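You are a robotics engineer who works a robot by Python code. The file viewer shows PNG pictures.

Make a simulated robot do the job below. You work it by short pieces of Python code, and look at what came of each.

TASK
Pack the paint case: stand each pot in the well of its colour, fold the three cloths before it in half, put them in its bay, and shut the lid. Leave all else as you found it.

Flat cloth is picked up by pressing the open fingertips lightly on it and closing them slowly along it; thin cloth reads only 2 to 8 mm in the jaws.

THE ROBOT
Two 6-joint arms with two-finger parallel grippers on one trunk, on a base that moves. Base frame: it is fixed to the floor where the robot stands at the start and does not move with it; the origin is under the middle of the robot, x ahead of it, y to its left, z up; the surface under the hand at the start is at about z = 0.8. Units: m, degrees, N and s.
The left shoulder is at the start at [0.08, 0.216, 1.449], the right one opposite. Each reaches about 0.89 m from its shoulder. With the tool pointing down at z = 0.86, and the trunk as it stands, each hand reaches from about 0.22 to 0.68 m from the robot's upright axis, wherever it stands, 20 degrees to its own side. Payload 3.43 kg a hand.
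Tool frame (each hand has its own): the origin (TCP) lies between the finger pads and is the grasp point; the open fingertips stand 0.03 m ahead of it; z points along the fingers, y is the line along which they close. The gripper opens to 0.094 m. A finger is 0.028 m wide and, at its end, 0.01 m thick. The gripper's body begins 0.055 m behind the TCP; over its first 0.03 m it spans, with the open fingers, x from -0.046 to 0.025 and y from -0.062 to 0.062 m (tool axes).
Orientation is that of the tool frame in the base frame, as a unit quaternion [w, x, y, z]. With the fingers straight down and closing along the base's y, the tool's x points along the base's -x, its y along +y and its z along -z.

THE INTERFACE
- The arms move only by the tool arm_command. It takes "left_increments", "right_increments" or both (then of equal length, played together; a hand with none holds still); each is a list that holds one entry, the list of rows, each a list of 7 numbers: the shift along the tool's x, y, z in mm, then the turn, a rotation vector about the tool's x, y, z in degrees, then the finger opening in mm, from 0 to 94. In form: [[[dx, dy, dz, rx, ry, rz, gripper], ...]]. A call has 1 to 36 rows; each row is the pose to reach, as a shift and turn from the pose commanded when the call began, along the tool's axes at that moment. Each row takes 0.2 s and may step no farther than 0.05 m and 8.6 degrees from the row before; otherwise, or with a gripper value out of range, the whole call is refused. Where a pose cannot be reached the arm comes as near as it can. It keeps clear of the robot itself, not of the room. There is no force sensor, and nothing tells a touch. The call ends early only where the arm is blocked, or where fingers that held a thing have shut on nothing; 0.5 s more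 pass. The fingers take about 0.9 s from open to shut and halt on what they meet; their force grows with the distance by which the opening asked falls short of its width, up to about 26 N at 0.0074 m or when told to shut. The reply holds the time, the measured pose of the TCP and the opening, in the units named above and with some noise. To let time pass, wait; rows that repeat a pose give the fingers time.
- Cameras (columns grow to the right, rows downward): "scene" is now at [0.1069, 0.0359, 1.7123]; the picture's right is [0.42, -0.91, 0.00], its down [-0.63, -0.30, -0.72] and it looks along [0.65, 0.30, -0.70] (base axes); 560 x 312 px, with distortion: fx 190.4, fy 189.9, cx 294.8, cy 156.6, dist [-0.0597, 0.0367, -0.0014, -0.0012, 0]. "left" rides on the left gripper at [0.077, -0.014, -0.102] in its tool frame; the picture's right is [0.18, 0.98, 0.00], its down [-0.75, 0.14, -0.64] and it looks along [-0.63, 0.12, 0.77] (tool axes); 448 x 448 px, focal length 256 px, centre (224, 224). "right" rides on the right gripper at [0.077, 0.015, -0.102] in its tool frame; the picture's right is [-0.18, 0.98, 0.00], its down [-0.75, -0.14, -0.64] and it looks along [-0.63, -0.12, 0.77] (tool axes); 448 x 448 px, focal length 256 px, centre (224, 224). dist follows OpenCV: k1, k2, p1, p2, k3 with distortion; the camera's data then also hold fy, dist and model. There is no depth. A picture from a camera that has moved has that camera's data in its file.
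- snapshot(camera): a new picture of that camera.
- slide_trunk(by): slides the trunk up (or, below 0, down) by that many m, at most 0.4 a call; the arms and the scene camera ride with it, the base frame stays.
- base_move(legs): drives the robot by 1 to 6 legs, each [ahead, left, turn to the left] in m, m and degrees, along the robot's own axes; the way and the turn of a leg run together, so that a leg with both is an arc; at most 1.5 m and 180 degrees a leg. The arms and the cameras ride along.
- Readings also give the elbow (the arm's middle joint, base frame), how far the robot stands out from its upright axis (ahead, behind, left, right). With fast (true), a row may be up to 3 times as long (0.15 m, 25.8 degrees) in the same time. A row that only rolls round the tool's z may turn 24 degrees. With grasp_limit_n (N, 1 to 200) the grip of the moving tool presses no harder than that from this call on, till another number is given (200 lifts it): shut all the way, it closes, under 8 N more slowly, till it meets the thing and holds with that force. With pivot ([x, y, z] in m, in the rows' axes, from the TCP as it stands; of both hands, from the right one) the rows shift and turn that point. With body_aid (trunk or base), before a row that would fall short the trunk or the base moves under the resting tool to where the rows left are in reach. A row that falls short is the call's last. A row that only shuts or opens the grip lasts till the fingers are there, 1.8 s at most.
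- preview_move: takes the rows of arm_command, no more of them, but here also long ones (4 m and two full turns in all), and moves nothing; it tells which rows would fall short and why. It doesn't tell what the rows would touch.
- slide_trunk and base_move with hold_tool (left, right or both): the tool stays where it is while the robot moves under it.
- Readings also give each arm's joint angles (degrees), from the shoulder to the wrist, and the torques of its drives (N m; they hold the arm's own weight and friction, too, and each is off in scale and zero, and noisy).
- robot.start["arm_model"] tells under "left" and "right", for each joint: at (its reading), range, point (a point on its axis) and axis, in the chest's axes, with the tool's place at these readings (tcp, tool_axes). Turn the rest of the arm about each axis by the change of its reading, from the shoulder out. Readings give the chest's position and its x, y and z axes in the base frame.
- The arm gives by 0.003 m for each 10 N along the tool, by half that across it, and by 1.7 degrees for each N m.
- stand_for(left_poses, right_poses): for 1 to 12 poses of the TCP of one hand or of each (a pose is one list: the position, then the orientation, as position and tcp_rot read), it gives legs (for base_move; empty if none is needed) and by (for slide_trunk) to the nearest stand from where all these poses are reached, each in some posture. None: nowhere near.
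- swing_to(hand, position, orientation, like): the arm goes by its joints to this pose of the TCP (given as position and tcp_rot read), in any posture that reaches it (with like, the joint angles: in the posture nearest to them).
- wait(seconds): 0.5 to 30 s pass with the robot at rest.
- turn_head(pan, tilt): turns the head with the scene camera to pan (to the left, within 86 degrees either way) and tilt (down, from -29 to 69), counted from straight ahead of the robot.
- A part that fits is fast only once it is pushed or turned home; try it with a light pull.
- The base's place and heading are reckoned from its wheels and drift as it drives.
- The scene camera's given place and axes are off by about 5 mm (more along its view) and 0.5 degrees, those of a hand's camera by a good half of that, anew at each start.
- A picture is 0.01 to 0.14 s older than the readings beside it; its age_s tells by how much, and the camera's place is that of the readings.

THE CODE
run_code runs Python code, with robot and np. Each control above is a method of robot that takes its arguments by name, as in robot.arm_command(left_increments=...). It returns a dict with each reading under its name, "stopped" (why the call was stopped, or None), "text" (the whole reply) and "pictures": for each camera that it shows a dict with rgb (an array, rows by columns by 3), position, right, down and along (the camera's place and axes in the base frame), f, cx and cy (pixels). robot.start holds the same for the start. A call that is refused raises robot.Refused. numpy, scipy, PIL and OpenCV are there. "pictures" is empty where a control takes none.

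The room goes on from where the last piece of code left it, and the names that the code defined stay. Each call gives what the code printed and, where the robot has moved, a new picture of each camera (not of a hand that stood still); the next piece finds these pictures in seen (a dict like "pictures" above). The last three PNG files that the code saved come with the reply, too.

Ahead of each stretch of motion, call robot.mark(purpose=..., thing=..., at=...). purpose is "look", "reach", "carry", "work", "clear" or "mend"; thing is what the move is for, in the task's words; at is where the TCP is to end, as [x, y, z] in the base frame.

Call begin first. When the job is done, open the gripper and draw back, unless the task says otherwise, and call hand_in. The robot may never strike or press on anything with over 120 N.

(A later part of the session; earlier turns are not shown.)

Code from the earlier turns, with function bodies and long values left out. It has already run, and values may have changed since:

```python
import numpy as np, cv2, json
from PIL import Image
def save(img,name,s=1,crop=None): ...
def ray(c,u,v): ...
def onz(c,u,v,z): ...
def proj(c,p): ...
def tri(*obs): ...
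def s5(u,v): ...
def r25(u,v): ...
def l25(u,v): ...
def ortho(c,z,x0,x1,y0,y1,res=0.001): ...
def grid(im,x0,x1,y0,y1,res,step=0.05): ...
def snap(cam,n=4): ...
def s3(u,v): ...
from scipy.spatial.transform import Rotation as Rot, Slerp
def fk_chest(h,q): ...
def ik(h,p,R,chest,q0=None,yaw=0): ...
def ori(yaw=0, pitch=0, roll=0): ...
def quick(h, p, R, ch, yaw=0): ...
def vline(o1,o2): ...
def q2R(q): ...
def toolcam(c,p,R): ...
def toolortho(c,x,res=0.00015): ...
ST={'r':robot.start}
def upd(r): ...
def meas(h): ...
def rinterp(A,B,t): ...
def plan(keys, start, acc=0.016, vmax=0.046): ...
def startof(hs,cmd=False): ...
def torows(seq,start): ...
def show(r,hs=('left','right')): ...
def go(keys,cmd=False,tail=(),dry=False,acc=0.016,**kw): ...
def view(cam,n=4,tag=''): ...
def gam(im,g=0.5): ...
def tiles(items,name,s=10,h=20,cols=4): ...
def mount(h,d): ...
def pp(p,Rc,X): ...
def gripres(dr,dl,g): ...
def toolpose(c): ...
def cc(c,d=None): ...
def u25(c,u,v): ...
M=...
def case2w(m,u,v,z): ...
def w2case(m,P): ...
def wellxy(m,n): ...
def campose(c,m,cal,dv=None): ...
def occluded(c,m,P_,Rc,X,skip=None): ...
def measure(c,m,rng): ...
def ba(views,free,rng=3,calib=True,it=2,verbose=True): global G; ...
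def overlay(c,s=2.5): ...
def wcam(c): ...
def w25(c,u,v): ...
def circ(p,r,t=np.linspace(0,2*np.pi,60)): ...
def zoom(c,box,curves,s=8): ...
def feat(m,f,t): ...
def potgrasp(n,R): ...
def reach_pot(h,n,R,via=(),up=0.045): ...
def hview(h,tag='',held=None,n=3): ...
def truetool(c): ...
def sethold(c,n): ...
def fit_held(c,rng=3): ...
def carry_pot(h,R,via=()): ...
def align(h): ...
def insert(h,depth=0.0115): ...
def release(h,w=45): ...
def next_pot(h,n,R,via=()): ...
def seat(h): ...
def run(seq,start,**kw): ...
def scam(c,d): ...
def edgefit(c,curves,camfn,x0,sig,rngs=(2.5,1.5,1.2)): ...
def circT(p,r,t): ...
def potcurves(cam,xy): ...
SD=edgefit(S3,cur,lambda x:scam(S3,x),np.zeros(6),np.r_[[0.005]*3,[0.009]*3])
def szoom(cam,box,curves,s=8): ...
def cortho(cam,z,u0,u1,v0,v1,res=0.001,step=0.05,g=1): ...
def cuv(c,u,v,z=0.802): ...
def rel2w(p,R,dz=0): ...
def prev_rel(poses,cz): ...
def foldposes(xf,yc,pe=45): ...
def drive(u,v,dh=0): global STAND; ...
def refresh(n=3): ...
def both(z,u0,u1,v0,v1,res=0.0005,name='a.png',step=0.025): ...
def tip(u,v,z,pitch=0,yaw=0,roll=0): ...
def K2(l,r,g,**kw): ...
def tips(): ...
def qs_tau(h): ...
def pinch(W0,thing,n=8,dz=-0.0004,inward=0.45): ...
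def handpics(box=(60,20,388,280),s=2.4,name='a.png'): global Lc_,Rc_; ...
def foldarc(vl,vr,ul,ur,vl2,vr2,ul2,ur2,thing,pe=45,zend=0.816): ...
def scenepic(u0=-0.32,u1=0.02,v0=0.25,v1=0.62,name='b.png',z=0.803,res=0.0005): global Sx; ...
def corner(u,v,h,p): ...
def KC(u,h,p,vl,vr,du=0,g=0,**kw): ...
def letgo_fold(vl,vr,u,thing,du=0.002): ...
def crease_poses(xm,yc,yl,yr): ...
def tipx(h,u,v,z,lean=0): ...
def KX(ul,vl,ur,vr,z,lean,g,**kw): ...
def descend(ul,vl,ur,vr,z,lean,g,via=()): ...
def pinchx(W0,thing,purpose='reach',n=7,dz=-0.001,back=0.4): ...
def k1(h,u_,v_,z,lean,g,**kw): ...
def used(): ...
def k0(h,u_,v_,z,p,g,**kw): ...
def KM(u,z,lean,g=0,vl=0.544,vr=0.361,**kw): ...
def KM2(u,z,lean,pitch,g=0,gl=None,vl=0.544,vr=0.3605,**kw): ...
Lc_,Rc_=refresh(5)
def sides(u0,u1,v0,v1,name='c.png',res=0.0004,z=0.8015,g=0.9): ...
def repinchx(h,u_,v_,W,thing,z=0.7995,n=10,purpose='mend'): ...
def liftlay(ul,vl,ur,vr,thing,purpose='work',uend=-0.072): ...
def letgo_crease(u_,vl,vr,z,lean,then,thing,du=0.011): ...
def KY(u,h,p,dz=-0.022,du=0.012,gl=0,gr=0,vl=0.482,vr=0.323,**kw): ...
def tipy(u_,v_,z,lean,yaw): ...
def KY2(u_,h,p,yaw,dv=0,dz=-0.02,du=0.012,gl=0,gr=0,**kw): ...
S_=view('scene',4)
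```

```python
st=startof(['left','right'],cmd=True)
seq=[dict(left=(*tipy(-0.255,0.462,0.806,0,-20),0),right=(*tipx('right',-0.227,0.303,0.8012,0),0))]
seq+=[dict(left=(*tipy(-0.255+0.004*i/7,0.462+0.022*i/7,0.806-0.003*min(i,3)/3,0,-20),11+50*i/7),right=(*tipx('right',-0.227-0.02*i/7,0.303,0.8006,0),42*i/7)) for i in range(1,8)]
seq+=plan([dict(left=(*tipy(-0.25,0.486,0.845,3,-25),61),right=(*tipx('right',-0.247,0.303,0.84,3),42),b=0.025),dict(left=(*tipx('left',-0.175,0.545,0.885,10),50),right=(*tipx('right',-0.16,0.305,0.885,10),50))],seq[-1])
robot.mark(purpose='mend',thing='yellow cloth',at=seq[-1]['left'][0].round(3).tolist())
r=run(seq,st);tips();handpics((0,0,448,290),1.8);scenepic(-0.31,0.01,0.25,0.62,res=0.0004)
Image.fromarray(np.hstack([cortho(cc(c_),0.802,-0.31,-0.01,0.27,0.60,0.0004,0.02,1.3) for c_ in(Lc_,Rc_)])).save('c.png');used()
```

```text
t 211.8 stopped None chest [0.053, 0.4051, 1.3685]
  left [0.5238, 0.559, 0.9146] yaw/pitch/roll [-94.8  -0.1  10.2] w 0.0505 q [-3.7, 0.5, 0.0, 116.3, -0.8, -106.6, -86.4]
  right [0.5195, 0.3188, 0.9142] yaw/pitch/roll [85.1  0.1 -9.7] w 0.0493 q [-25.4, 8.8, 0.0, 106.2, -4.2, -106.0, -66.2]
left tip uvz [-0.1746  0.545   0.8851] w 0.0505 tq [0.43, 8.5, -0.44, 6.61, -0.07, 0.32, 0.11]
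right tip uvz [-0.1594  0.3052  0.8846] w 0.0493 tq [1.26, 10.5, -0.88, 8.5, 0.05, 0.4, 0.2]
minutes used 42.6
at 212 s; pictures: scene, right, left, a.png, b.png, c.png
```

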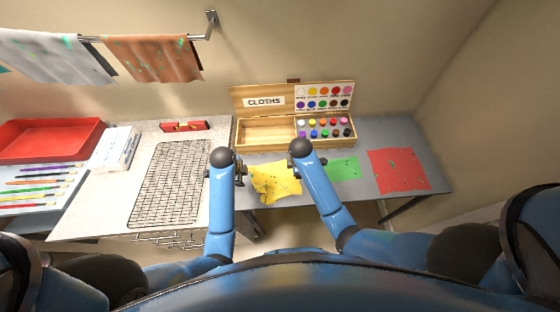

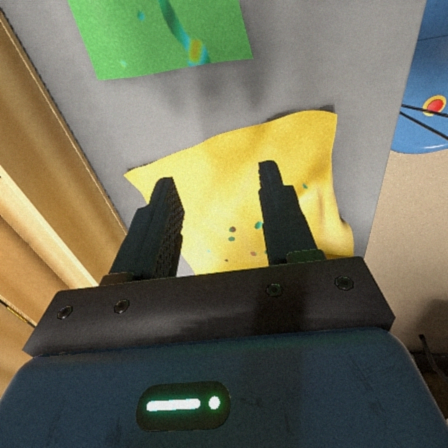

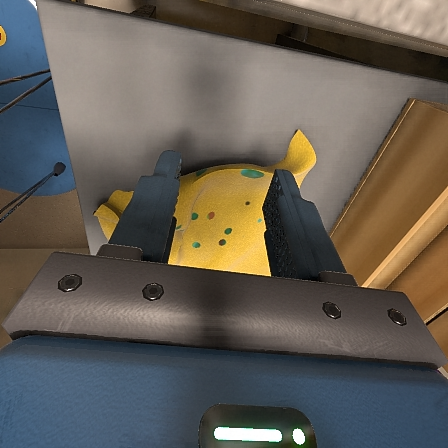

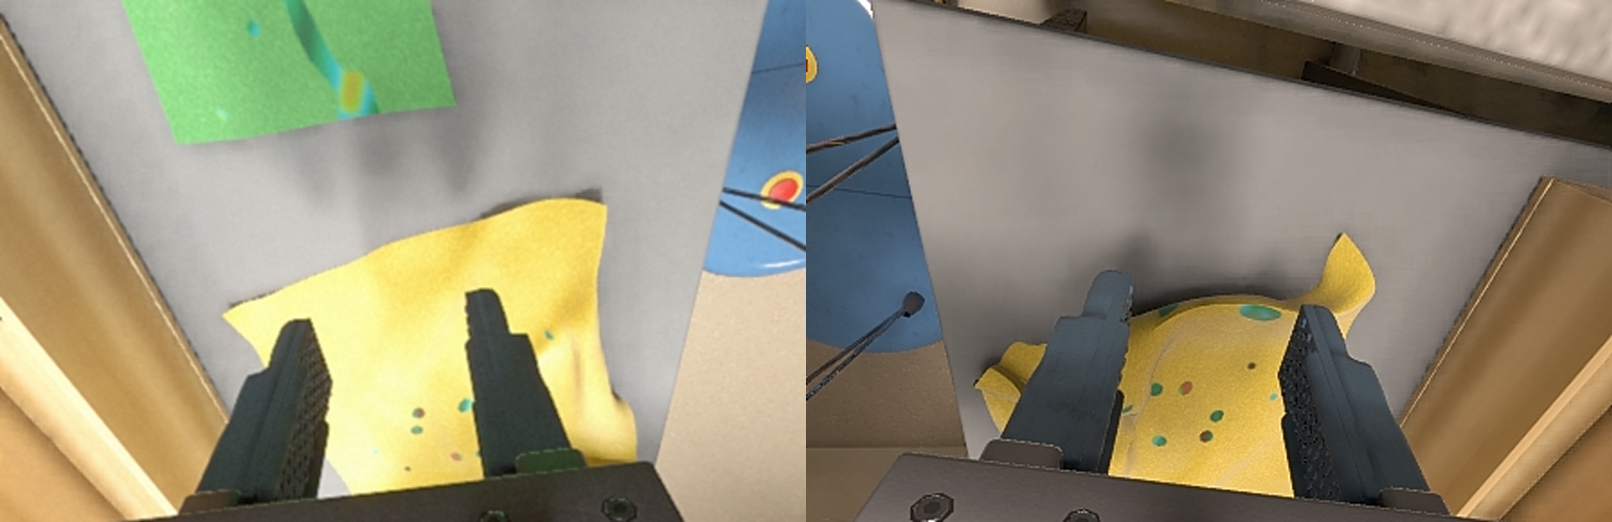

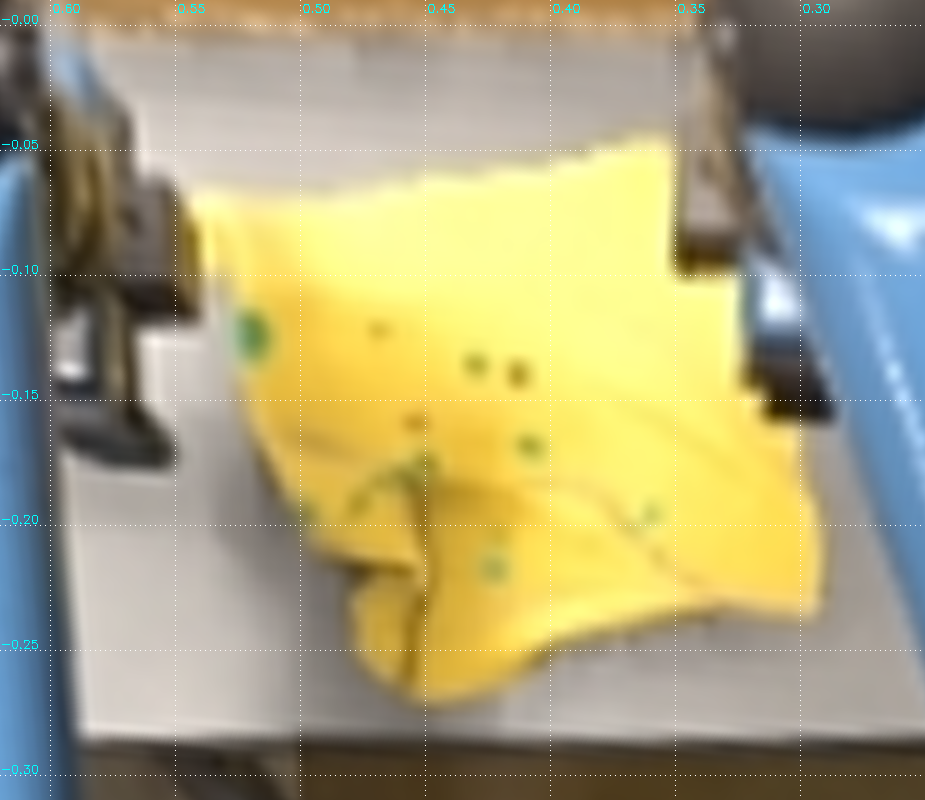

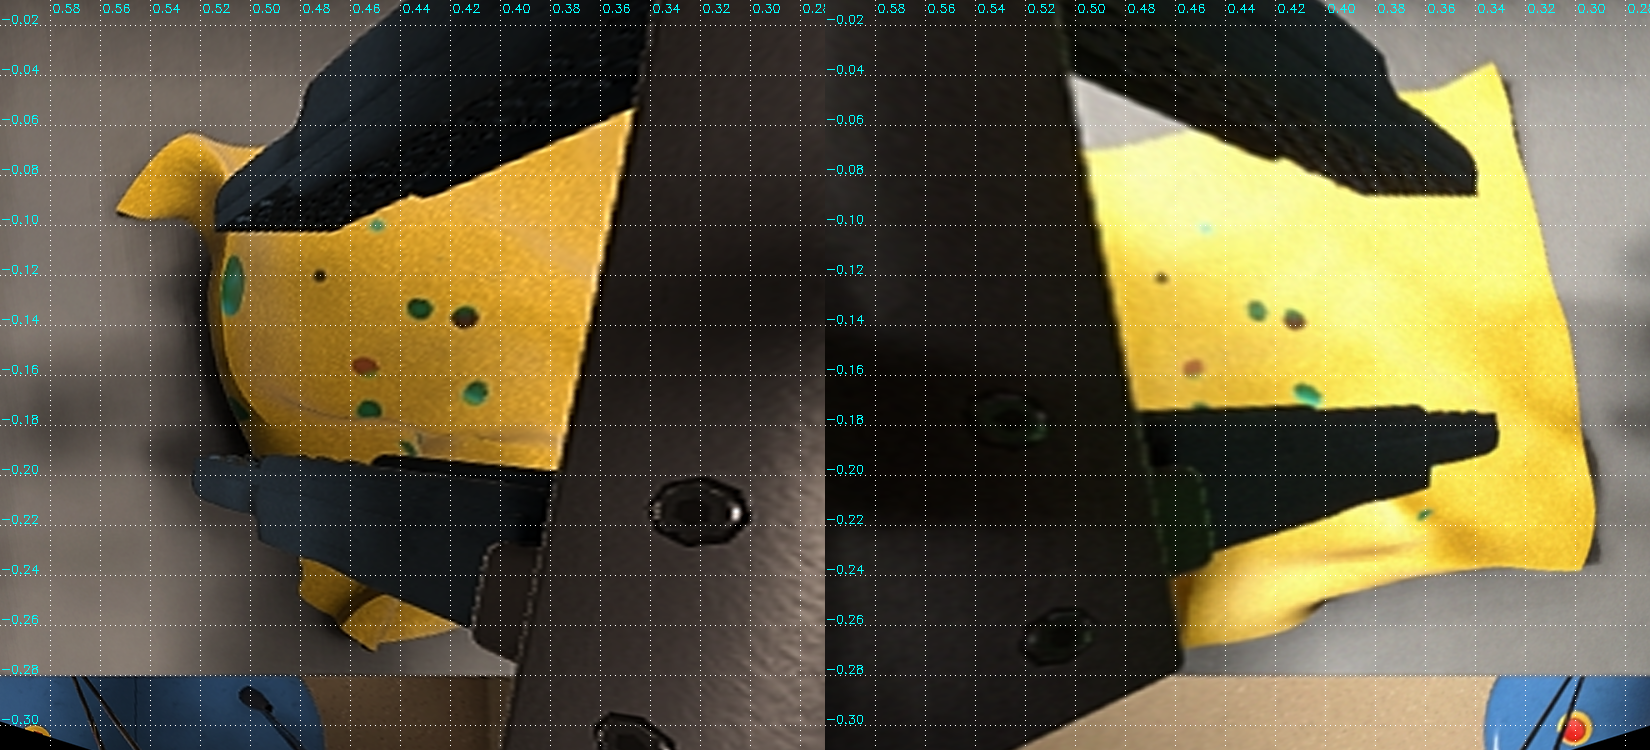

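```python
used()
import inspect
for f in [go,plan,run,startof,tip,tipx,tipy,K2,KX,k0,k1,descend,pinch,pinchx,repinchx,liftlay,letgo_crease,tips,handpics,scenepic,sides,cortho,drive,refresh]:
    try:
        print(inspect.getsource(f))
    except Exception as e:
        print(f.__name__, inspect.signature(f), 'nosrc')
```

```text
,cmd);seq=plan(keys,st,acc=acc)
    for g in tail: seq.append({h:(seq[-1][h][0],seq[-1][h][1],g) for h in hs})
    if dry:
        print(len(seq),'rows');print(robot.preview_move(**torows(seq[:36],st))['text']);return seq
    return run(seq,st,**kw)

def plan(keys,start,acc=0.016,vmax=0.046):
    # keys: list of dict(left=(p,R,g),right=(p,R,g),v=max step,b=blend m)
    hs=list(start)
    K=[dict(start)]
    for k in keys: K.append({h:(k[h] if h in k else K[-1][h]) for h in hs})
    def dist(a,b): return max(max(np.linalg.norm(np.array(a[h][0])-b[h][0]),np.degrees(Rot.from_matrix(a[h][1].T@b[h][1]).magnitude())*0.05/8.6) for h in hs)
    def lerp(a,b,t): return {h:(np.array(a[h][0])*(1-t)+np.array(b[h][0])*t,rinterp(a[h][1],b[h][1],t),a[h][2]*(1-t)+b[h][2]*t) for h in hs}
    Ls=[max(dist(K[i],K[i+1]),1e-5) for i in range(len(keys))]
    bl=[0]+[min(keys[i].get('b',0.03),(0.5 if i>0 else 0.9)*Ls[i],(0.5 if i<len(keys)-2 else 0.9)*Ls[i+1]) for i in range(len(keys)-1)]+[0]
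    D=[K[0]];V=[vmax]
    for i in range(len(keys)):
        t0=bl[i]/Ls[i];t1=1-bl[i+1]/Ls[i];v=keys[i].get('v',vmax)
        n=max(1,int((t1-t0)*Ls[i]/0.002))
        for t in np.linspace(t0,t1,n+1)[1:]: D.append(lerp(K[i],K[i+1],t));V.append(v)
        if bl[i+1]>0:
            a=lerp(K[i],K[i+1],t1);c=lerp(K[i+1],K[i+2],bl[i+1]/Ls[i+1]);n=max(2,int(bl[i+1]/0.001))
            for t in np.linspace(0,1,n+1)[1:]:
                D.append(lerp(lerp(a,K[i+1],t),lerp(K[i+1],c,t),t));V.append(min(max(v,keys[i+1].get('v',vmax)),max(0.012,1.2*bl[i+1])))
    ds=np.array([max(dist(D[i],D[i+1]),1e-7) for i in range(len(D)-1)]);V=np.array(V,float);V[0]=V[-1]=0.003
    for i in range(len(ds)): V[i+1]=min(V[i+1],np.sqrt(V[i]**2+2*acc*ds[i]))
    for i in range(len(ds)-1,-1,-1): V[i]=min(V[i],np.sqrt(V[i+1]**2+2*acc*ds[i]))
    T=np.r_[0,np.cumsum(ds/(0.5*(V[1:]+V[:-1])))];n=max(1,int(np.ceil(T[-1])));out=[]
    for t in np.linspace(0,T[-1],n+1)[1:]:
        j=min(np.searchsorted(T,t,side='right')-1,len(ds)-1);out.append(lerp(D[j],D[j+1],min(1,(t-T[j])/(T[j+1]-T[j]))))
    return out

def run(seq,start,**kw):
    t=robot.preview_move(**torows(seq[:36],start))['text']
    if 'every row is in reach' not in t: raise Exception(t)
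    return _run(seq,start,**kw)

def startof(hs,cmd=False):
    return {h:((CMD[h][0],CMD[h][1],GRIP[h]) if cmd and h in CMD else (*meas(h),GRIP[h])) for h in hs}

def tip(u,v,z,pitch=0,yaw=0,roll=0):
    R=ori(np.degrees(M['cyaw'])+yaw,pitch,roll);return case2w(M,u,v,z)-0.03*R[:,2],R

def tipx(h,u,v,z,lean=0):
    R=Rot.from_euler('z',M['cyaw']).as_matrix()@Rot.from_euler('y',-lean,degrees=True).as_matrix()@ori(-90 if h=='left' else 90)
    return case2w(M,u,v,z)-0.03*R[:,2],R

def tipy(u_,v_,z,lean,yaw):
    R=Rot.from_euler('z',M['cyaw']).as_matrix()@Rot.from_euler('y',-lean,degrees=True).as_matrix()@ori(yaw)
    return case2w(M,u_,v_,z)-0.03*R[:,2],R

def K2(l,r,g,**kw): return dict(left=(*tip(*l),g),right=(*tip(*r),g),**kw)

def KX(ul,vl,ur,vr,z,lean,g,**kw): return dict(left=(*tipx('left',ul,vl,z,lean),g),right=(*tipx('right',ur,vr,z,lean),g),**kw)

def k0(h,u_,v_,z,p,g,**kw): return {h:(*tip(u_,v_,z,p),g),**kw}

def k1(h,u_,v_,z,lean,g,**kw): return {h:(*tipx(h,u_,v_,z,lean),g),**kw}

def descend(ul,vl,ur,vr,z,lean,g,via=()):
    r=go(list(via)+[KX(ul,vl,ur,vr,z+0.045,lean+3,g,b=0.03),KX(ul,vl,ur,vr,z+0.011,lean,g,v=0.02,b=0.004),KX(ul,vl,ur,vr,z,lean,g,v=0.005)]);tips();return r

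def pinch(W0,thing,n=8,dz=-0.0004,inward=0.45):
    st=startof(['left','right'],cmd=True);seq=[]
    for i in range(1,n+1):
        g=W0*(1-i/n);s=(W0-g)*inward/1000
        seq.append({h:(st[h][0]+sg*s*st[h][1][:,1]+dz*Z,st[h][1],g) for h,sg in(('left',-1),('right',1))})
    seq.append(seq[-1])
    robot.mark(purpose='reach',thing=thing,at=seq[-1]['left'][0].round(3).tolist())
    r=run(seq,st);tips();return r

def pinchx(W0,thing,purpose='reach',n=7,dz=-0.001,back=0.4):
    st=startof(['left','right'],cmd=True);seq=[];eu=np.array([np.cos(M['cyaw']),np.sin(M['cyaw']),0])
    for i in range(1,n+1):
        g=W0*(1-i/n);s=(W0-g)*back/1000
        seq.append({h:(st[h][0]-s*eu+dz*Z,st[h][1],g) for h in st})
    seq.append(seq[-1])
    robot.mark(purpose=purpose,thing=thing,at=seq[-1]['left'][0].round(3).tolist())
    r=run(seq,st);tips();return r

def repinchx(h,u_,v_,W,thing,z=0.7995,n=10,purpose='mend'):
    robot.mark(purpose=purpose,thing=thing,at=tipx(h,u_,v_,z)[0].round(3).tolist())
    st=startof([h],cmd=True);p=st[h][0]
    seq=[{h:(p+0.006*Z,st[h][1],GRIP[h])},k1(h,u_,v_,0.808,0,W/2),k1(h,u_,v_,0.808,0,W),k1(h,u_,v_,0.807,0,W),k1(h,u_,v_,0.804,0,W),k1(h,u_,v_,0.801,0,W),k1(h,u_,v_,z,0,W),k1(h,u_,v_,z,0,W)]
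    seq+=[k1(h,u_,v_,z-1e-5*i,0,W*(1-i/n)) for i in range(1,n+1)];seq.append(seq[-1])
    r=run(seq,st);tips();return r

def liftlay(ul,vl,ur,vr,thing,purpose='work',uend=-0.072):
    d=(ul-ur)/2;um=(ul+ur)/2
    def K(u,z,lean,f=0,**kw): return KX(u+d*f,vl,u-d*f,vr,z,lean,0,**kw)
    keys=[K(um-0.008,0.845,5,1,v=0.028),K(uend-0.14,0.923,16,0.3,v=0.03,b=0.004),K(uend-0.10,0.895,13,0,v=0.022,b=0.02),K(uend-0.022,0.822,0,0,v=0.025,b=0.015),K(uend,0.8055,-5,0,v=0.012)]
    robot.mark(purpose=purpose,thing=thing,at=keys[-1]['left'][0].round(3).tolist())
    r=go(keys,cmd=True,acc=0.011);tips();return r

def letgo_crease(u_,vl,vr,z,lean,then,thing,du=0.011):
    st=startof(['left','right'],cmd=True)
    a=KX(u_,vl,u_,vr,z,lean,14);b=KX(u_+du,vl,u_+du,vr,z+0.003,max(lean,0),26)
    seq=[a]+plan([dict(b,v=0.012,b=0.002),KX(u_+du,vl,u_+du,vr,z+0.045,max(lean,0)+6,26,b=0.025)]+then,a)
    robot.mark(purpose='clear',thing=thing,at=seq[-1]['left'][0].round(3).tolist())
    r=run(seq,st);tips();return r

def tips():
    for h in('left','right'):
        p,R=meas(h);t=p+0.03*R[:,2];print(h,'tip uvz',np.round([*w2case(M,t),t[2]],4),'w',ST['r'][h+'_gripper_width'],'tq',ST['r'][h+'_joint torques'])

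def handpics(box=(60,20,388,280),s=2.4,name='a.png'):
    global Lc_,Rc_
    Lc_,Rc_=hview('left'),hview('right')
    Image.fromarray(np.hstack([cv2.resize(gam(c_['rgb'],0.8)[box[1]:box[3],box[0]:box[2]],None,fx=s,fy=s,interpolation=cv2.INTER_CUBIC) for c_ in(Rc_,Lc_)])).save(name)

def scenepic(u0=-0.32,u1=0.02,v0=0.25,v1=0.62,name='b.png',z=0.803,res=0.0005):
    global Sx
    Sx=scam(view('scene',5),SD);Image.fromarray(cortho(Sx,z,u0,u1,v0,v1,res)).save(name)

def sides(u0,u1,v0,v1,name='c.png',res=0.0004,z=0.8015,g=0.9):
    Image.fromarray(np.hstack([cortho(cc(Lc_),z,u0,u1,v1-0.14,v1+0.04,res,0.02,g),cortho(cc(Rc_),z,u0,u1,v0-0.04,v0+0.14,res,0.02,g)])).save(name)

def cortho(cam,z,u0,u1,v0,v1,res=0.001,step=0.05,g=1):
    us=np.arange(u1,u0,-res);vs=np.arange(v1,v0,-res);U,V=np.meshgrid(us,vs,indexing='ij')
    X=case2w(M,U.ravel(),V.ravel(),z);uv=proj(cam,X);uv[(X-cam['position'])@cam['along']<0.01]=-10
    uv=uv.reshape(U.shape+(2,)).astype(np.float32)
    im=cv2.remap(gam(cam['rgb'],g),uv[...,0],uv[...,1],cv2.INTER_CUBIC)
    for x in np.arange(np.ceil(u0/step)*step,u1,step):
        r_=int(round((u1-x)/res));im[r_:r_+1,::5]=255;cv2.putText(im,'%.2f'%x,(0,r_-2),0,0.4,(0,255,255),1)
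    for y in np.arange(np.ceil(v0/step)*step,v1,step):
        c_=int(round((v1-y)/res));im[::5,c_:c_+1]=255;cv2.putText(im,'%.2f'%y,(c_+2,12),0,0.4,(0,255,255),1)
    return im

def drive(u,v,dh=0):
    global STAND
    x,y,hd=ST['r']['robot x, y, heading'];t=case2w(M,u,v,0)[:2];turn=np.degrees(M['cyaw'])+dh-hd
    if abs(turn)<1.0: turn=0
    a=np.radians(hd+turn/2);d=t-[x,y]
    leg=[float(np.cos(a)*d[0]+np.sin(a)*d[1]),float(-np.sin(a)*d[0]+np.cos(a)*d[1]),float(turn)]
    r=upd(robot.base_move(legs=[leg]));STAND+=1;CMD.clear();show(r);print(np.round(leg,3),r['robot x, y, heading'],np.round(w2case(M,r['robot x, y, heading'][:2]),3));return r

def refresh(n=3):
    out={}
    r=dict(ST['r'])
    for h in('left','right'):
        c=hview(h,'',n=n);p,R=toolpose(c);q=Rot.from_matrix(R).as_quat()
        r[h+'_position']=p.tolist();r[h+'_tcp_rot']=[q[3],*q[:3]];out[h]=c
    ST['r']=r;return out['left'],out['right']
at 212 s; pictures: none, as the robot has not moved
```

```python
used()
tips()
handpics(box=(0,0,448,448),s=2)
scenepic(-0.32,0.02,0.25,0.62)
Image.fromarray(np.hstack([cortho(cc(Lc_),0.803,-0.30,0.0,0.36,0.62,0.0004,0.02,0.9),cortho(cc(Rc_),0.803,-0.30,0.0,0.27,0.53,0.0004,0.02,0.9)])).save('c.png')
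```

```text
minutes used 43.4
left tip uvz [-0.1746  0.545   0.8851] w 0.0505 tq [0.43, 8.5, -0.44, 6.61, -0.07, 0.32, 0.11]
right tip uvz [-0.1594  0.3052  0.8846] w 0.0493 tq [1.26, 10.5, -0.88, 8.5, 0.05, 0.4, 0.2]
at 212 s; pictures: a.png, b.png, c.png
```

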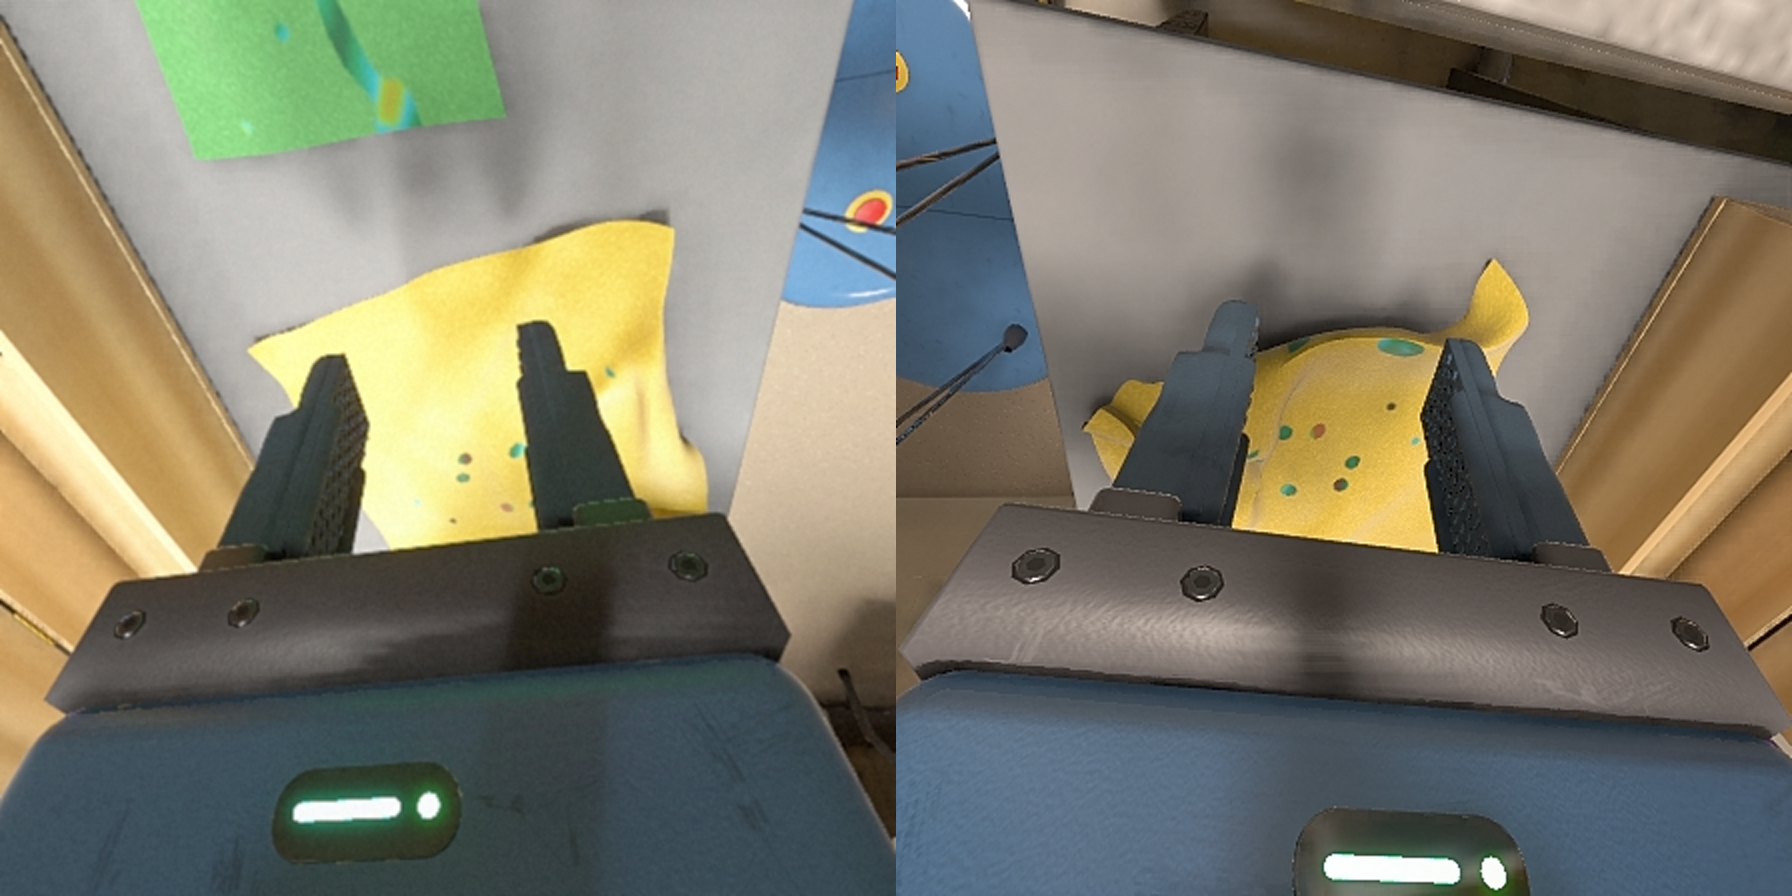

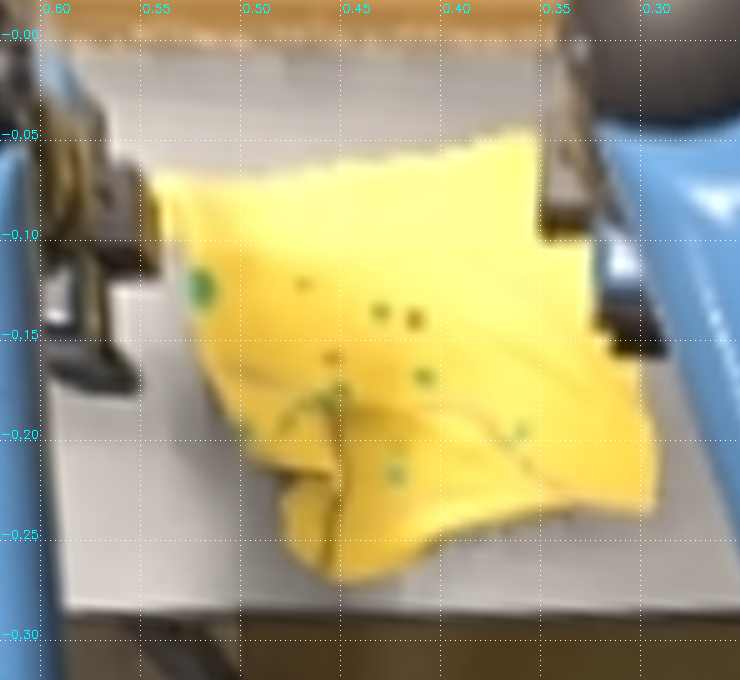

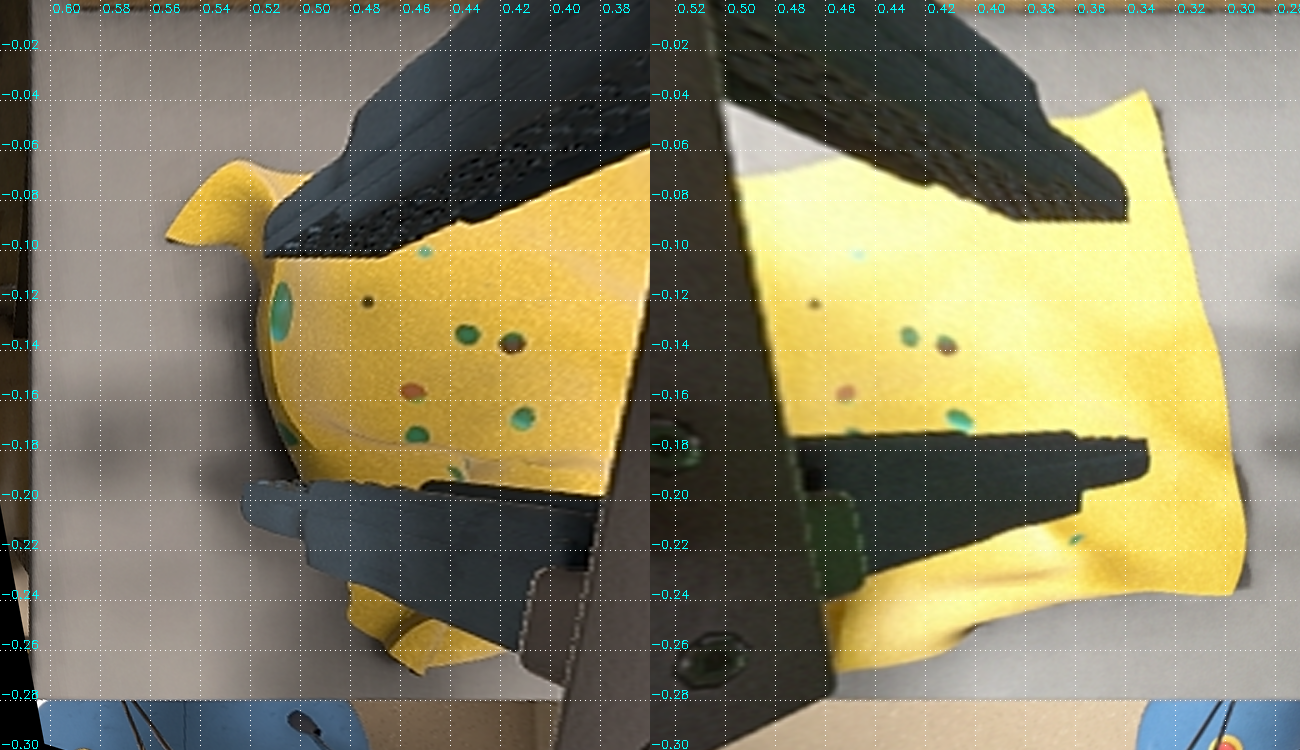

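```python
L=hview('left','',n=6)
Image.fromarray(cv2.resize(gam(L['rgb'],0.65)[115:275,80:330],None,fx=6,fy=6,interpolation=cv2.INTER_CUBIC)).save('a.png')
Sv=view('scene',8);Sx=scam(Sv,SD)
p=proj(Sx,case2w(M,np.array([-0.16]),np.array([0.45]),0.8));print(p,Sx['position'],w2case(M,Sx['position']))
x,y=p[0].astype(int)
Image.fromarray(cv2.resize(gam(Sx['rgb'],1.3)[y-35:y+40,x-45:x+50],None,fx=12,fy=12,interpolation=cv2.INTER_CUBIC)).save('b.png')
print(w2case(M,cc(L)['position']),cc(L)['position'][2])
```

```text
[[266.3217 181.3721]] [0.1565 0.39   1.6118] (np.float64(-0.5321336419231351), np.float64(0.3463686584938086))
(np.float64(-0.21092657039020624), np.float64(0.6210299487975439)) 1.008232279621727
at 212 s; pictures: a.png, b.png
```

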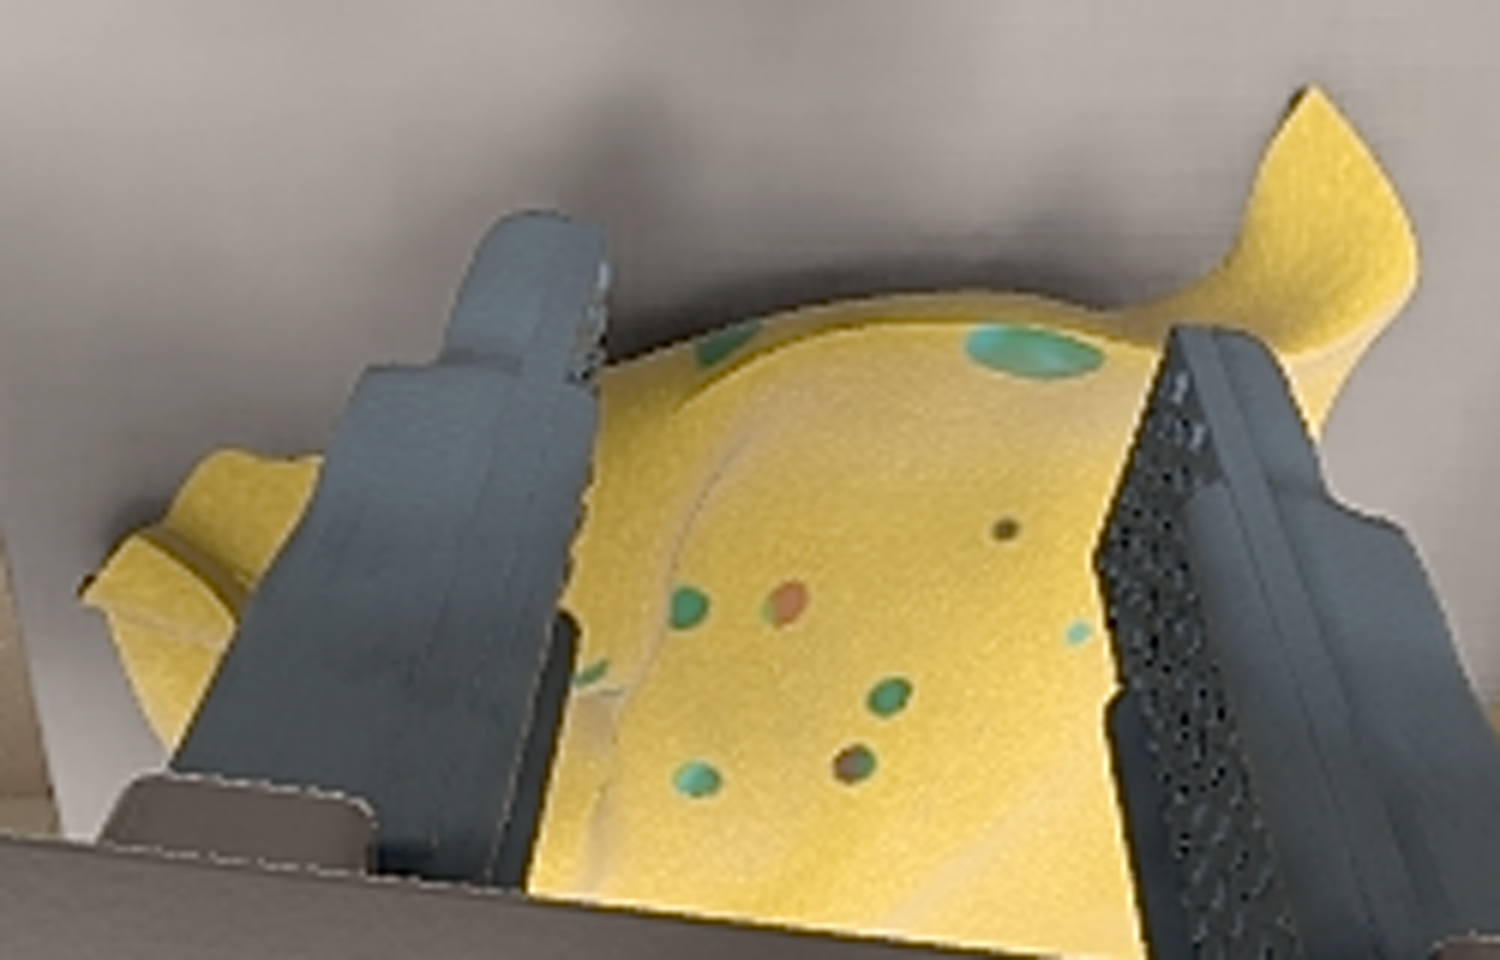

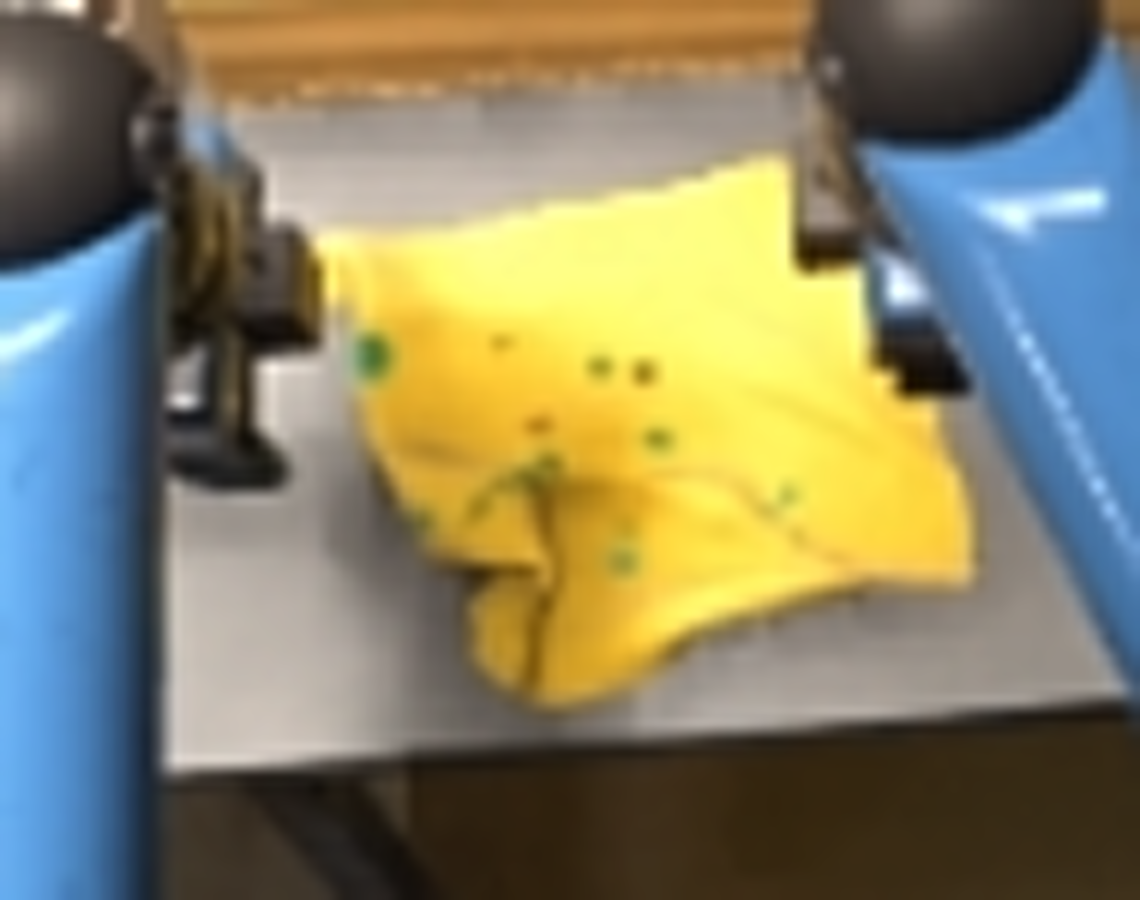

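```python
kl=(*tip(-0.088,0.519,0.852,8,25),48);kr=(*tip(-0.062,0.364,0.852,8,13),46)
print(kl[1].round(2))
robot.mark(purpose='mend',thing='yellow cloth',at=kl[0].round(3).tolist())
seq=go([dict(left=kl,right=kr)],dry=True)
print(ST['r']['left_joint angles'] if 'left_joint angles' in ST['r'] else list(ST['r'].keys()))
```

```text
[[-0.93 -0.35  0.13]
 [-0.34  0.94  0.05]
 [-0.14 -0.   -0.99]]
18 rows
every row is in reach
[-3.7, 0.5, 0.0, 116.3, -0.8, -106.6, -86.4]
at 212 s; pictures: scene
```

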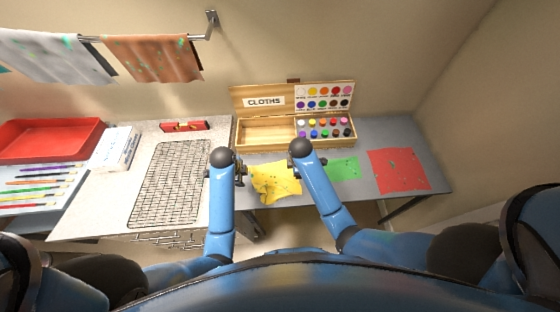

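```python
r=go([dict(left=kl,right=kr)]);tips()
handpics(box=(40,20,408,300),s=2.2)
Image.fromarray(np.hstack([cortho(cc(Lc_),0.802,-0.18,0.0,0.44,0.60,0.0003,0.02,0.9),cortho(cc(Rc_),0.802,-0.18,0.0,0.28,0.44,0.0003,0.02,0.9)])).save('c.png')
```

```text
t 215.9 stopped None chest [0.053, 0.4051, 1.3685]
  left [0.6097, 0.5233, 0.8822] yaw/pitch/roll [20.4  8.  -0. ] w 0.0475 q [-8.0, 14.8, 0.0, 92.2, -4.3, -100.3, 32.4]
  right [0.622, 0.3686, 0.8822] yaw/pitch/roll [8.4 8.1 0.1] w 0.0463 q [-25.6, 26.3, 0.0, 74.9, -1.6, -93.3, 12.0]
left tip uvz [-0.0876  0.5182  0.8525] w 0.0475 tq [1.02, 13.18, -0.48, 7.08, 0.0, 0.26, 0.04]
right tip uvz [-0.0624  0.3643  0.8525] w 0.0463 tq [2.09, 15.13, -0.73, 8.45, 0.19, 0.49, 0.15]
at 216 s; pictures: scene, right, left, a.png, c.png
```

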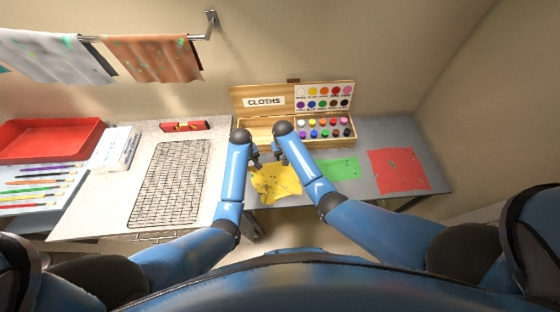

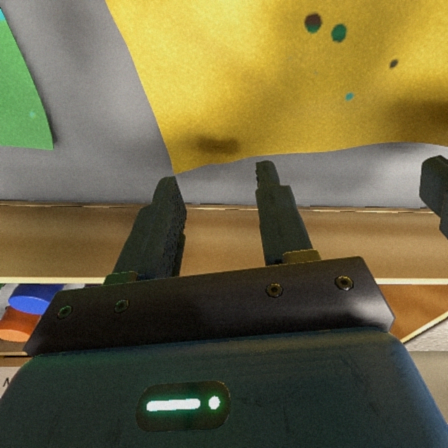

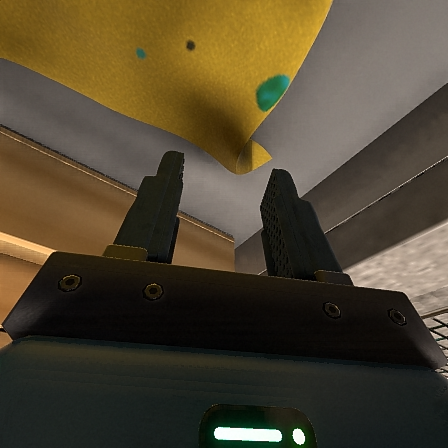

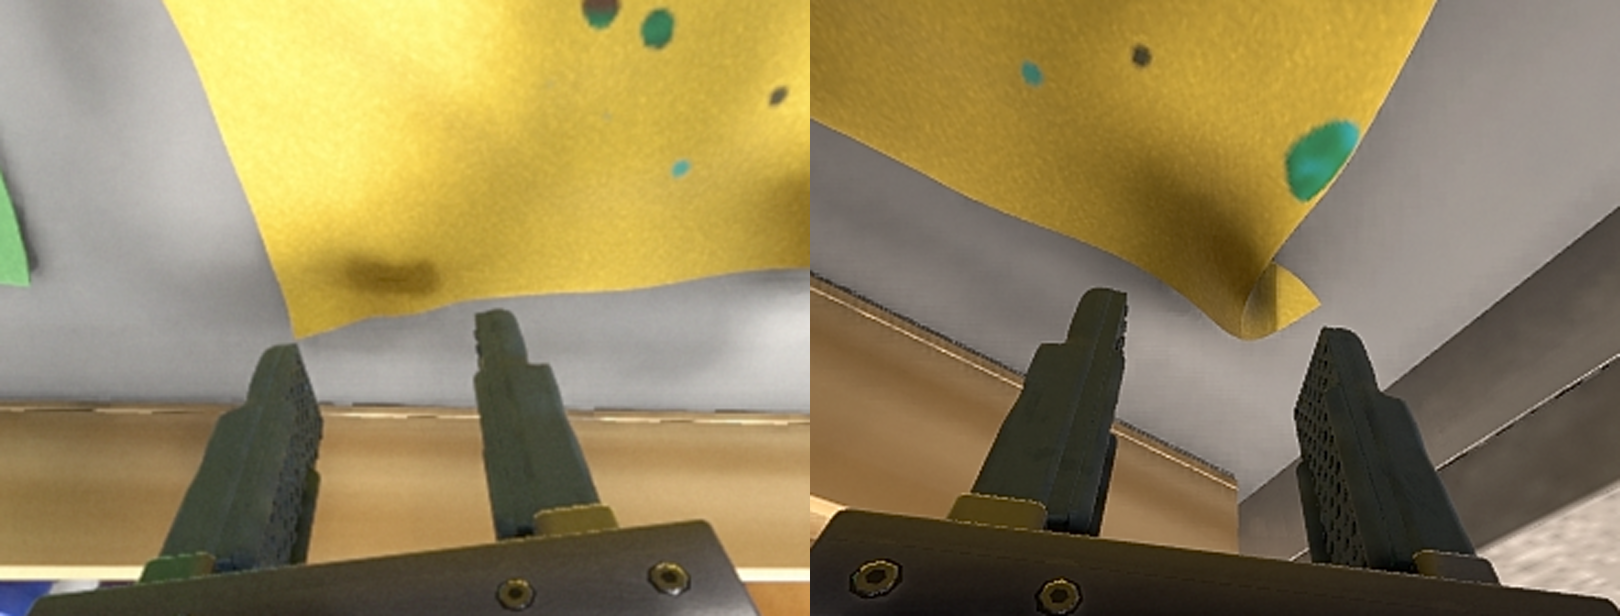

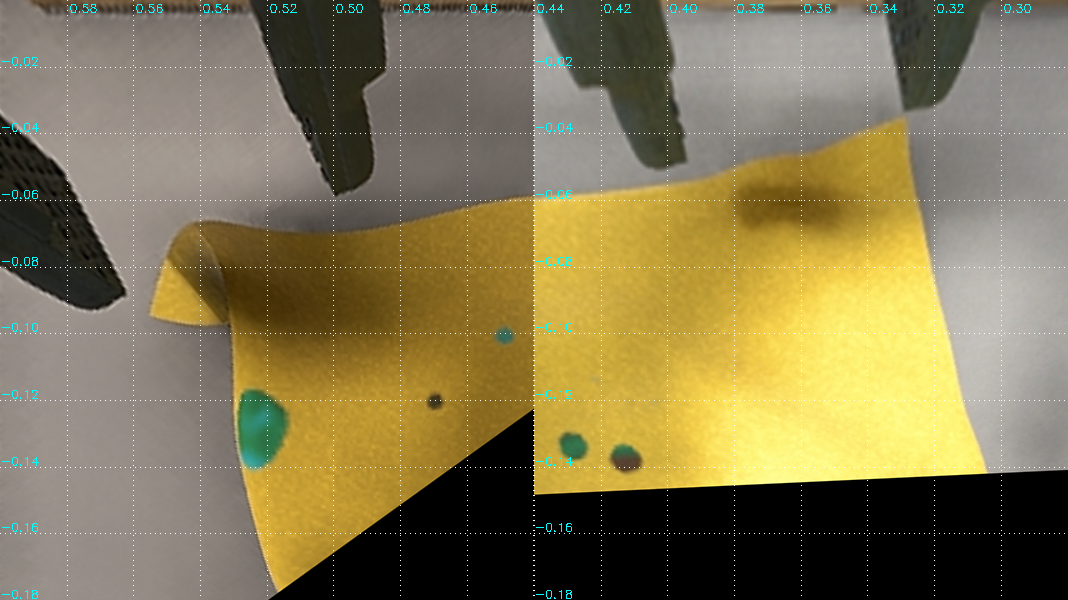

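```python
def KC(l,r,g,**kw): return K2(l,r,g,**kw)
pl=(-0.083,0.529);pr=(-0.053,0.360)
robot.mark(purpose='mend',thing='yellow cloth',at=tip(*pl,0.7995,3,25)[0].round(3).tolist())
st=startof(['left','right'],cmd=True)
seq=plan([KC((*pl,0.826,4,25),(*pr,0.826,4,15),45,v=0.02,b=0.008),KC((*pl,0.8105,3,25),(*pr,0.8105,3,15),45,v=0.012,b=0.004),KC((*pl,0.7995,3,25),(*pr,0.7995,3,15),45,v=0.005)],st)
e=seq[-1];seq.append(e);n=9;W0=45
for i in range(1,n+1):
    g=W0*(1-i/n);s=(W0-g)*0.25/1000
    seq.append({h:(e[h][0]+sg*s*e[h][1][:,1],e[h][1],g) for h,sg in(('left',-1),('right',1))})
seq.append(seq[-1])
r=run(seq,st);tips()
handpics(box=(40,20,408,300),s=2.2)
```

```text
t 219.9 stopped None chest [0.052, 0.4052, 1.3685]
  left [0.6211, 0.524, 0.8317] yaw/pitch/roll [20.4  2.9 -0.2] w 0.0109 q [-6.4, 18.5, 0.0, 78.1, -1.4, -94.1, 31.6]
  right [0.6315, 0.3759, 0.8316] yaw/pitch/roll [10.2  3.2  0.1] w 0.0021 q [-25.5, 32.3, 0.0, 56.0, -0.5, -85.2, 10.4]
left tip uvz [-0.0787  0.5186  0.8017] w 0.0109 tq [0.63, 12.83, -0.52, 5.46, -0.02, 0.33, 0.06]
right tip uvz [-0.056   0.3718  0.8016] w 0.0021 tq [3.22, 14.42, -0.81, 6.44, -0.15, 0.19, 0.15]
at 220 s; pictures: scene, right, left, a.png
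```

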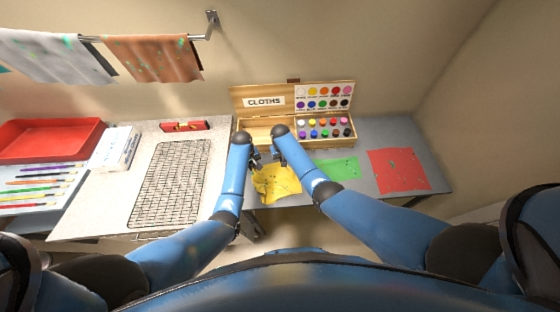

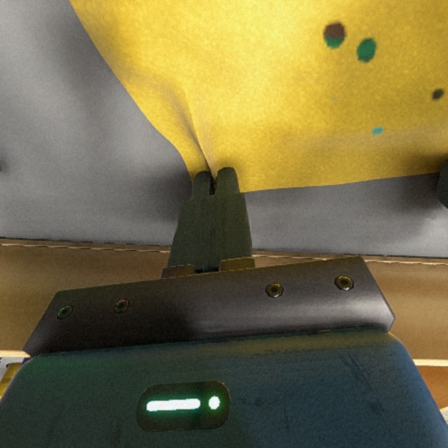

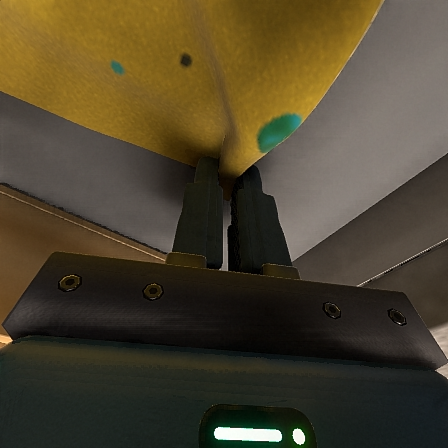

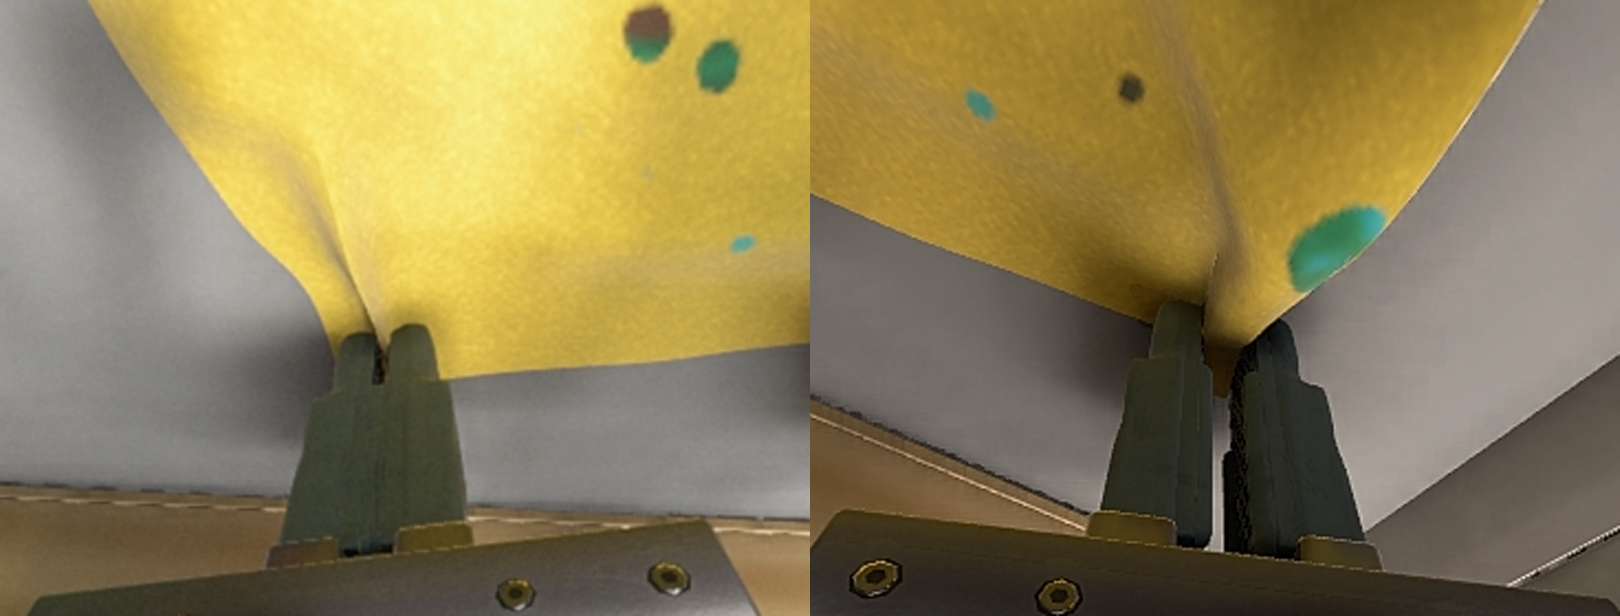

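```python
def KH(u_,z,p,vm=0.44,d=0.150,yaw=0,du=0,**kw): return K2((u_-du,vm+d/2,z,p,yaw),(u_+du,vm-d/2,z,p,yaw),0,**kw)
keys=[K2((-0.095,0.518,0.87,8,18),(-0.078,0.370,0.87,8,10),0,v=0.035),KH(-0.17,1.02,18,v=0.045,b=0.04),KH(-0.25,1.075,22,v=0.04)]
robot.mark(purpose='mend',thing='yellow cloth',at=keys[-1]['left'][0].round(3).tolist())
r=go(keys,cmd=True,acc=0.012);tips()
Sv=view('scene',6);Sx=scam(Sv,SD)
p=proj(Sx,case2w(M,np.array([-0.25]),np.array([0.44]),0.95));x,y=p[0].astype(int)
Image.fromarray(cv2.resize(gam(Sx['rgb'],1.1)[y-50:y+50,x-60:x+60],None,fx=9,fy=9,interpolation=cv2.INTER_CUBIC)).save('b.png')
```

```text
Traceback (most recent call last):
  File "code78", line 5, in <module>
    r=go(keys,cmd=True,acc=0.012);tips()
  File "code10", line 62, in go
    return run(seq,st,**kw)
  File "code26", line 7, in run
    if 'every row is in reach' not in t: raise Exception(t)
                                         ^^^^^^^^^^^^^^^^^^
Exception: left hand would fall short: row 7, 8, 9, 10, 11, 12 (row 7: joint 5 at its end (1 is at the shoulder); short by 0.029 m and 3.0 degrees; the last pose is in reach with the trunk moved by 0.1 m; with body_aid the robot looks for a place from which the rows are in reach)
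right hand would fall short: row 7, 8, 9, 10, 11, 12 (row 7: joint 5 at its end (1 is at the shoulder); short by 0.008 m and 0.0 degrees; the last pose is in reach with the trunk moved by 0.1 m; with body_aid the robot looks for a place from which the rows are in reach)
at 220 s; pictures: scene
```

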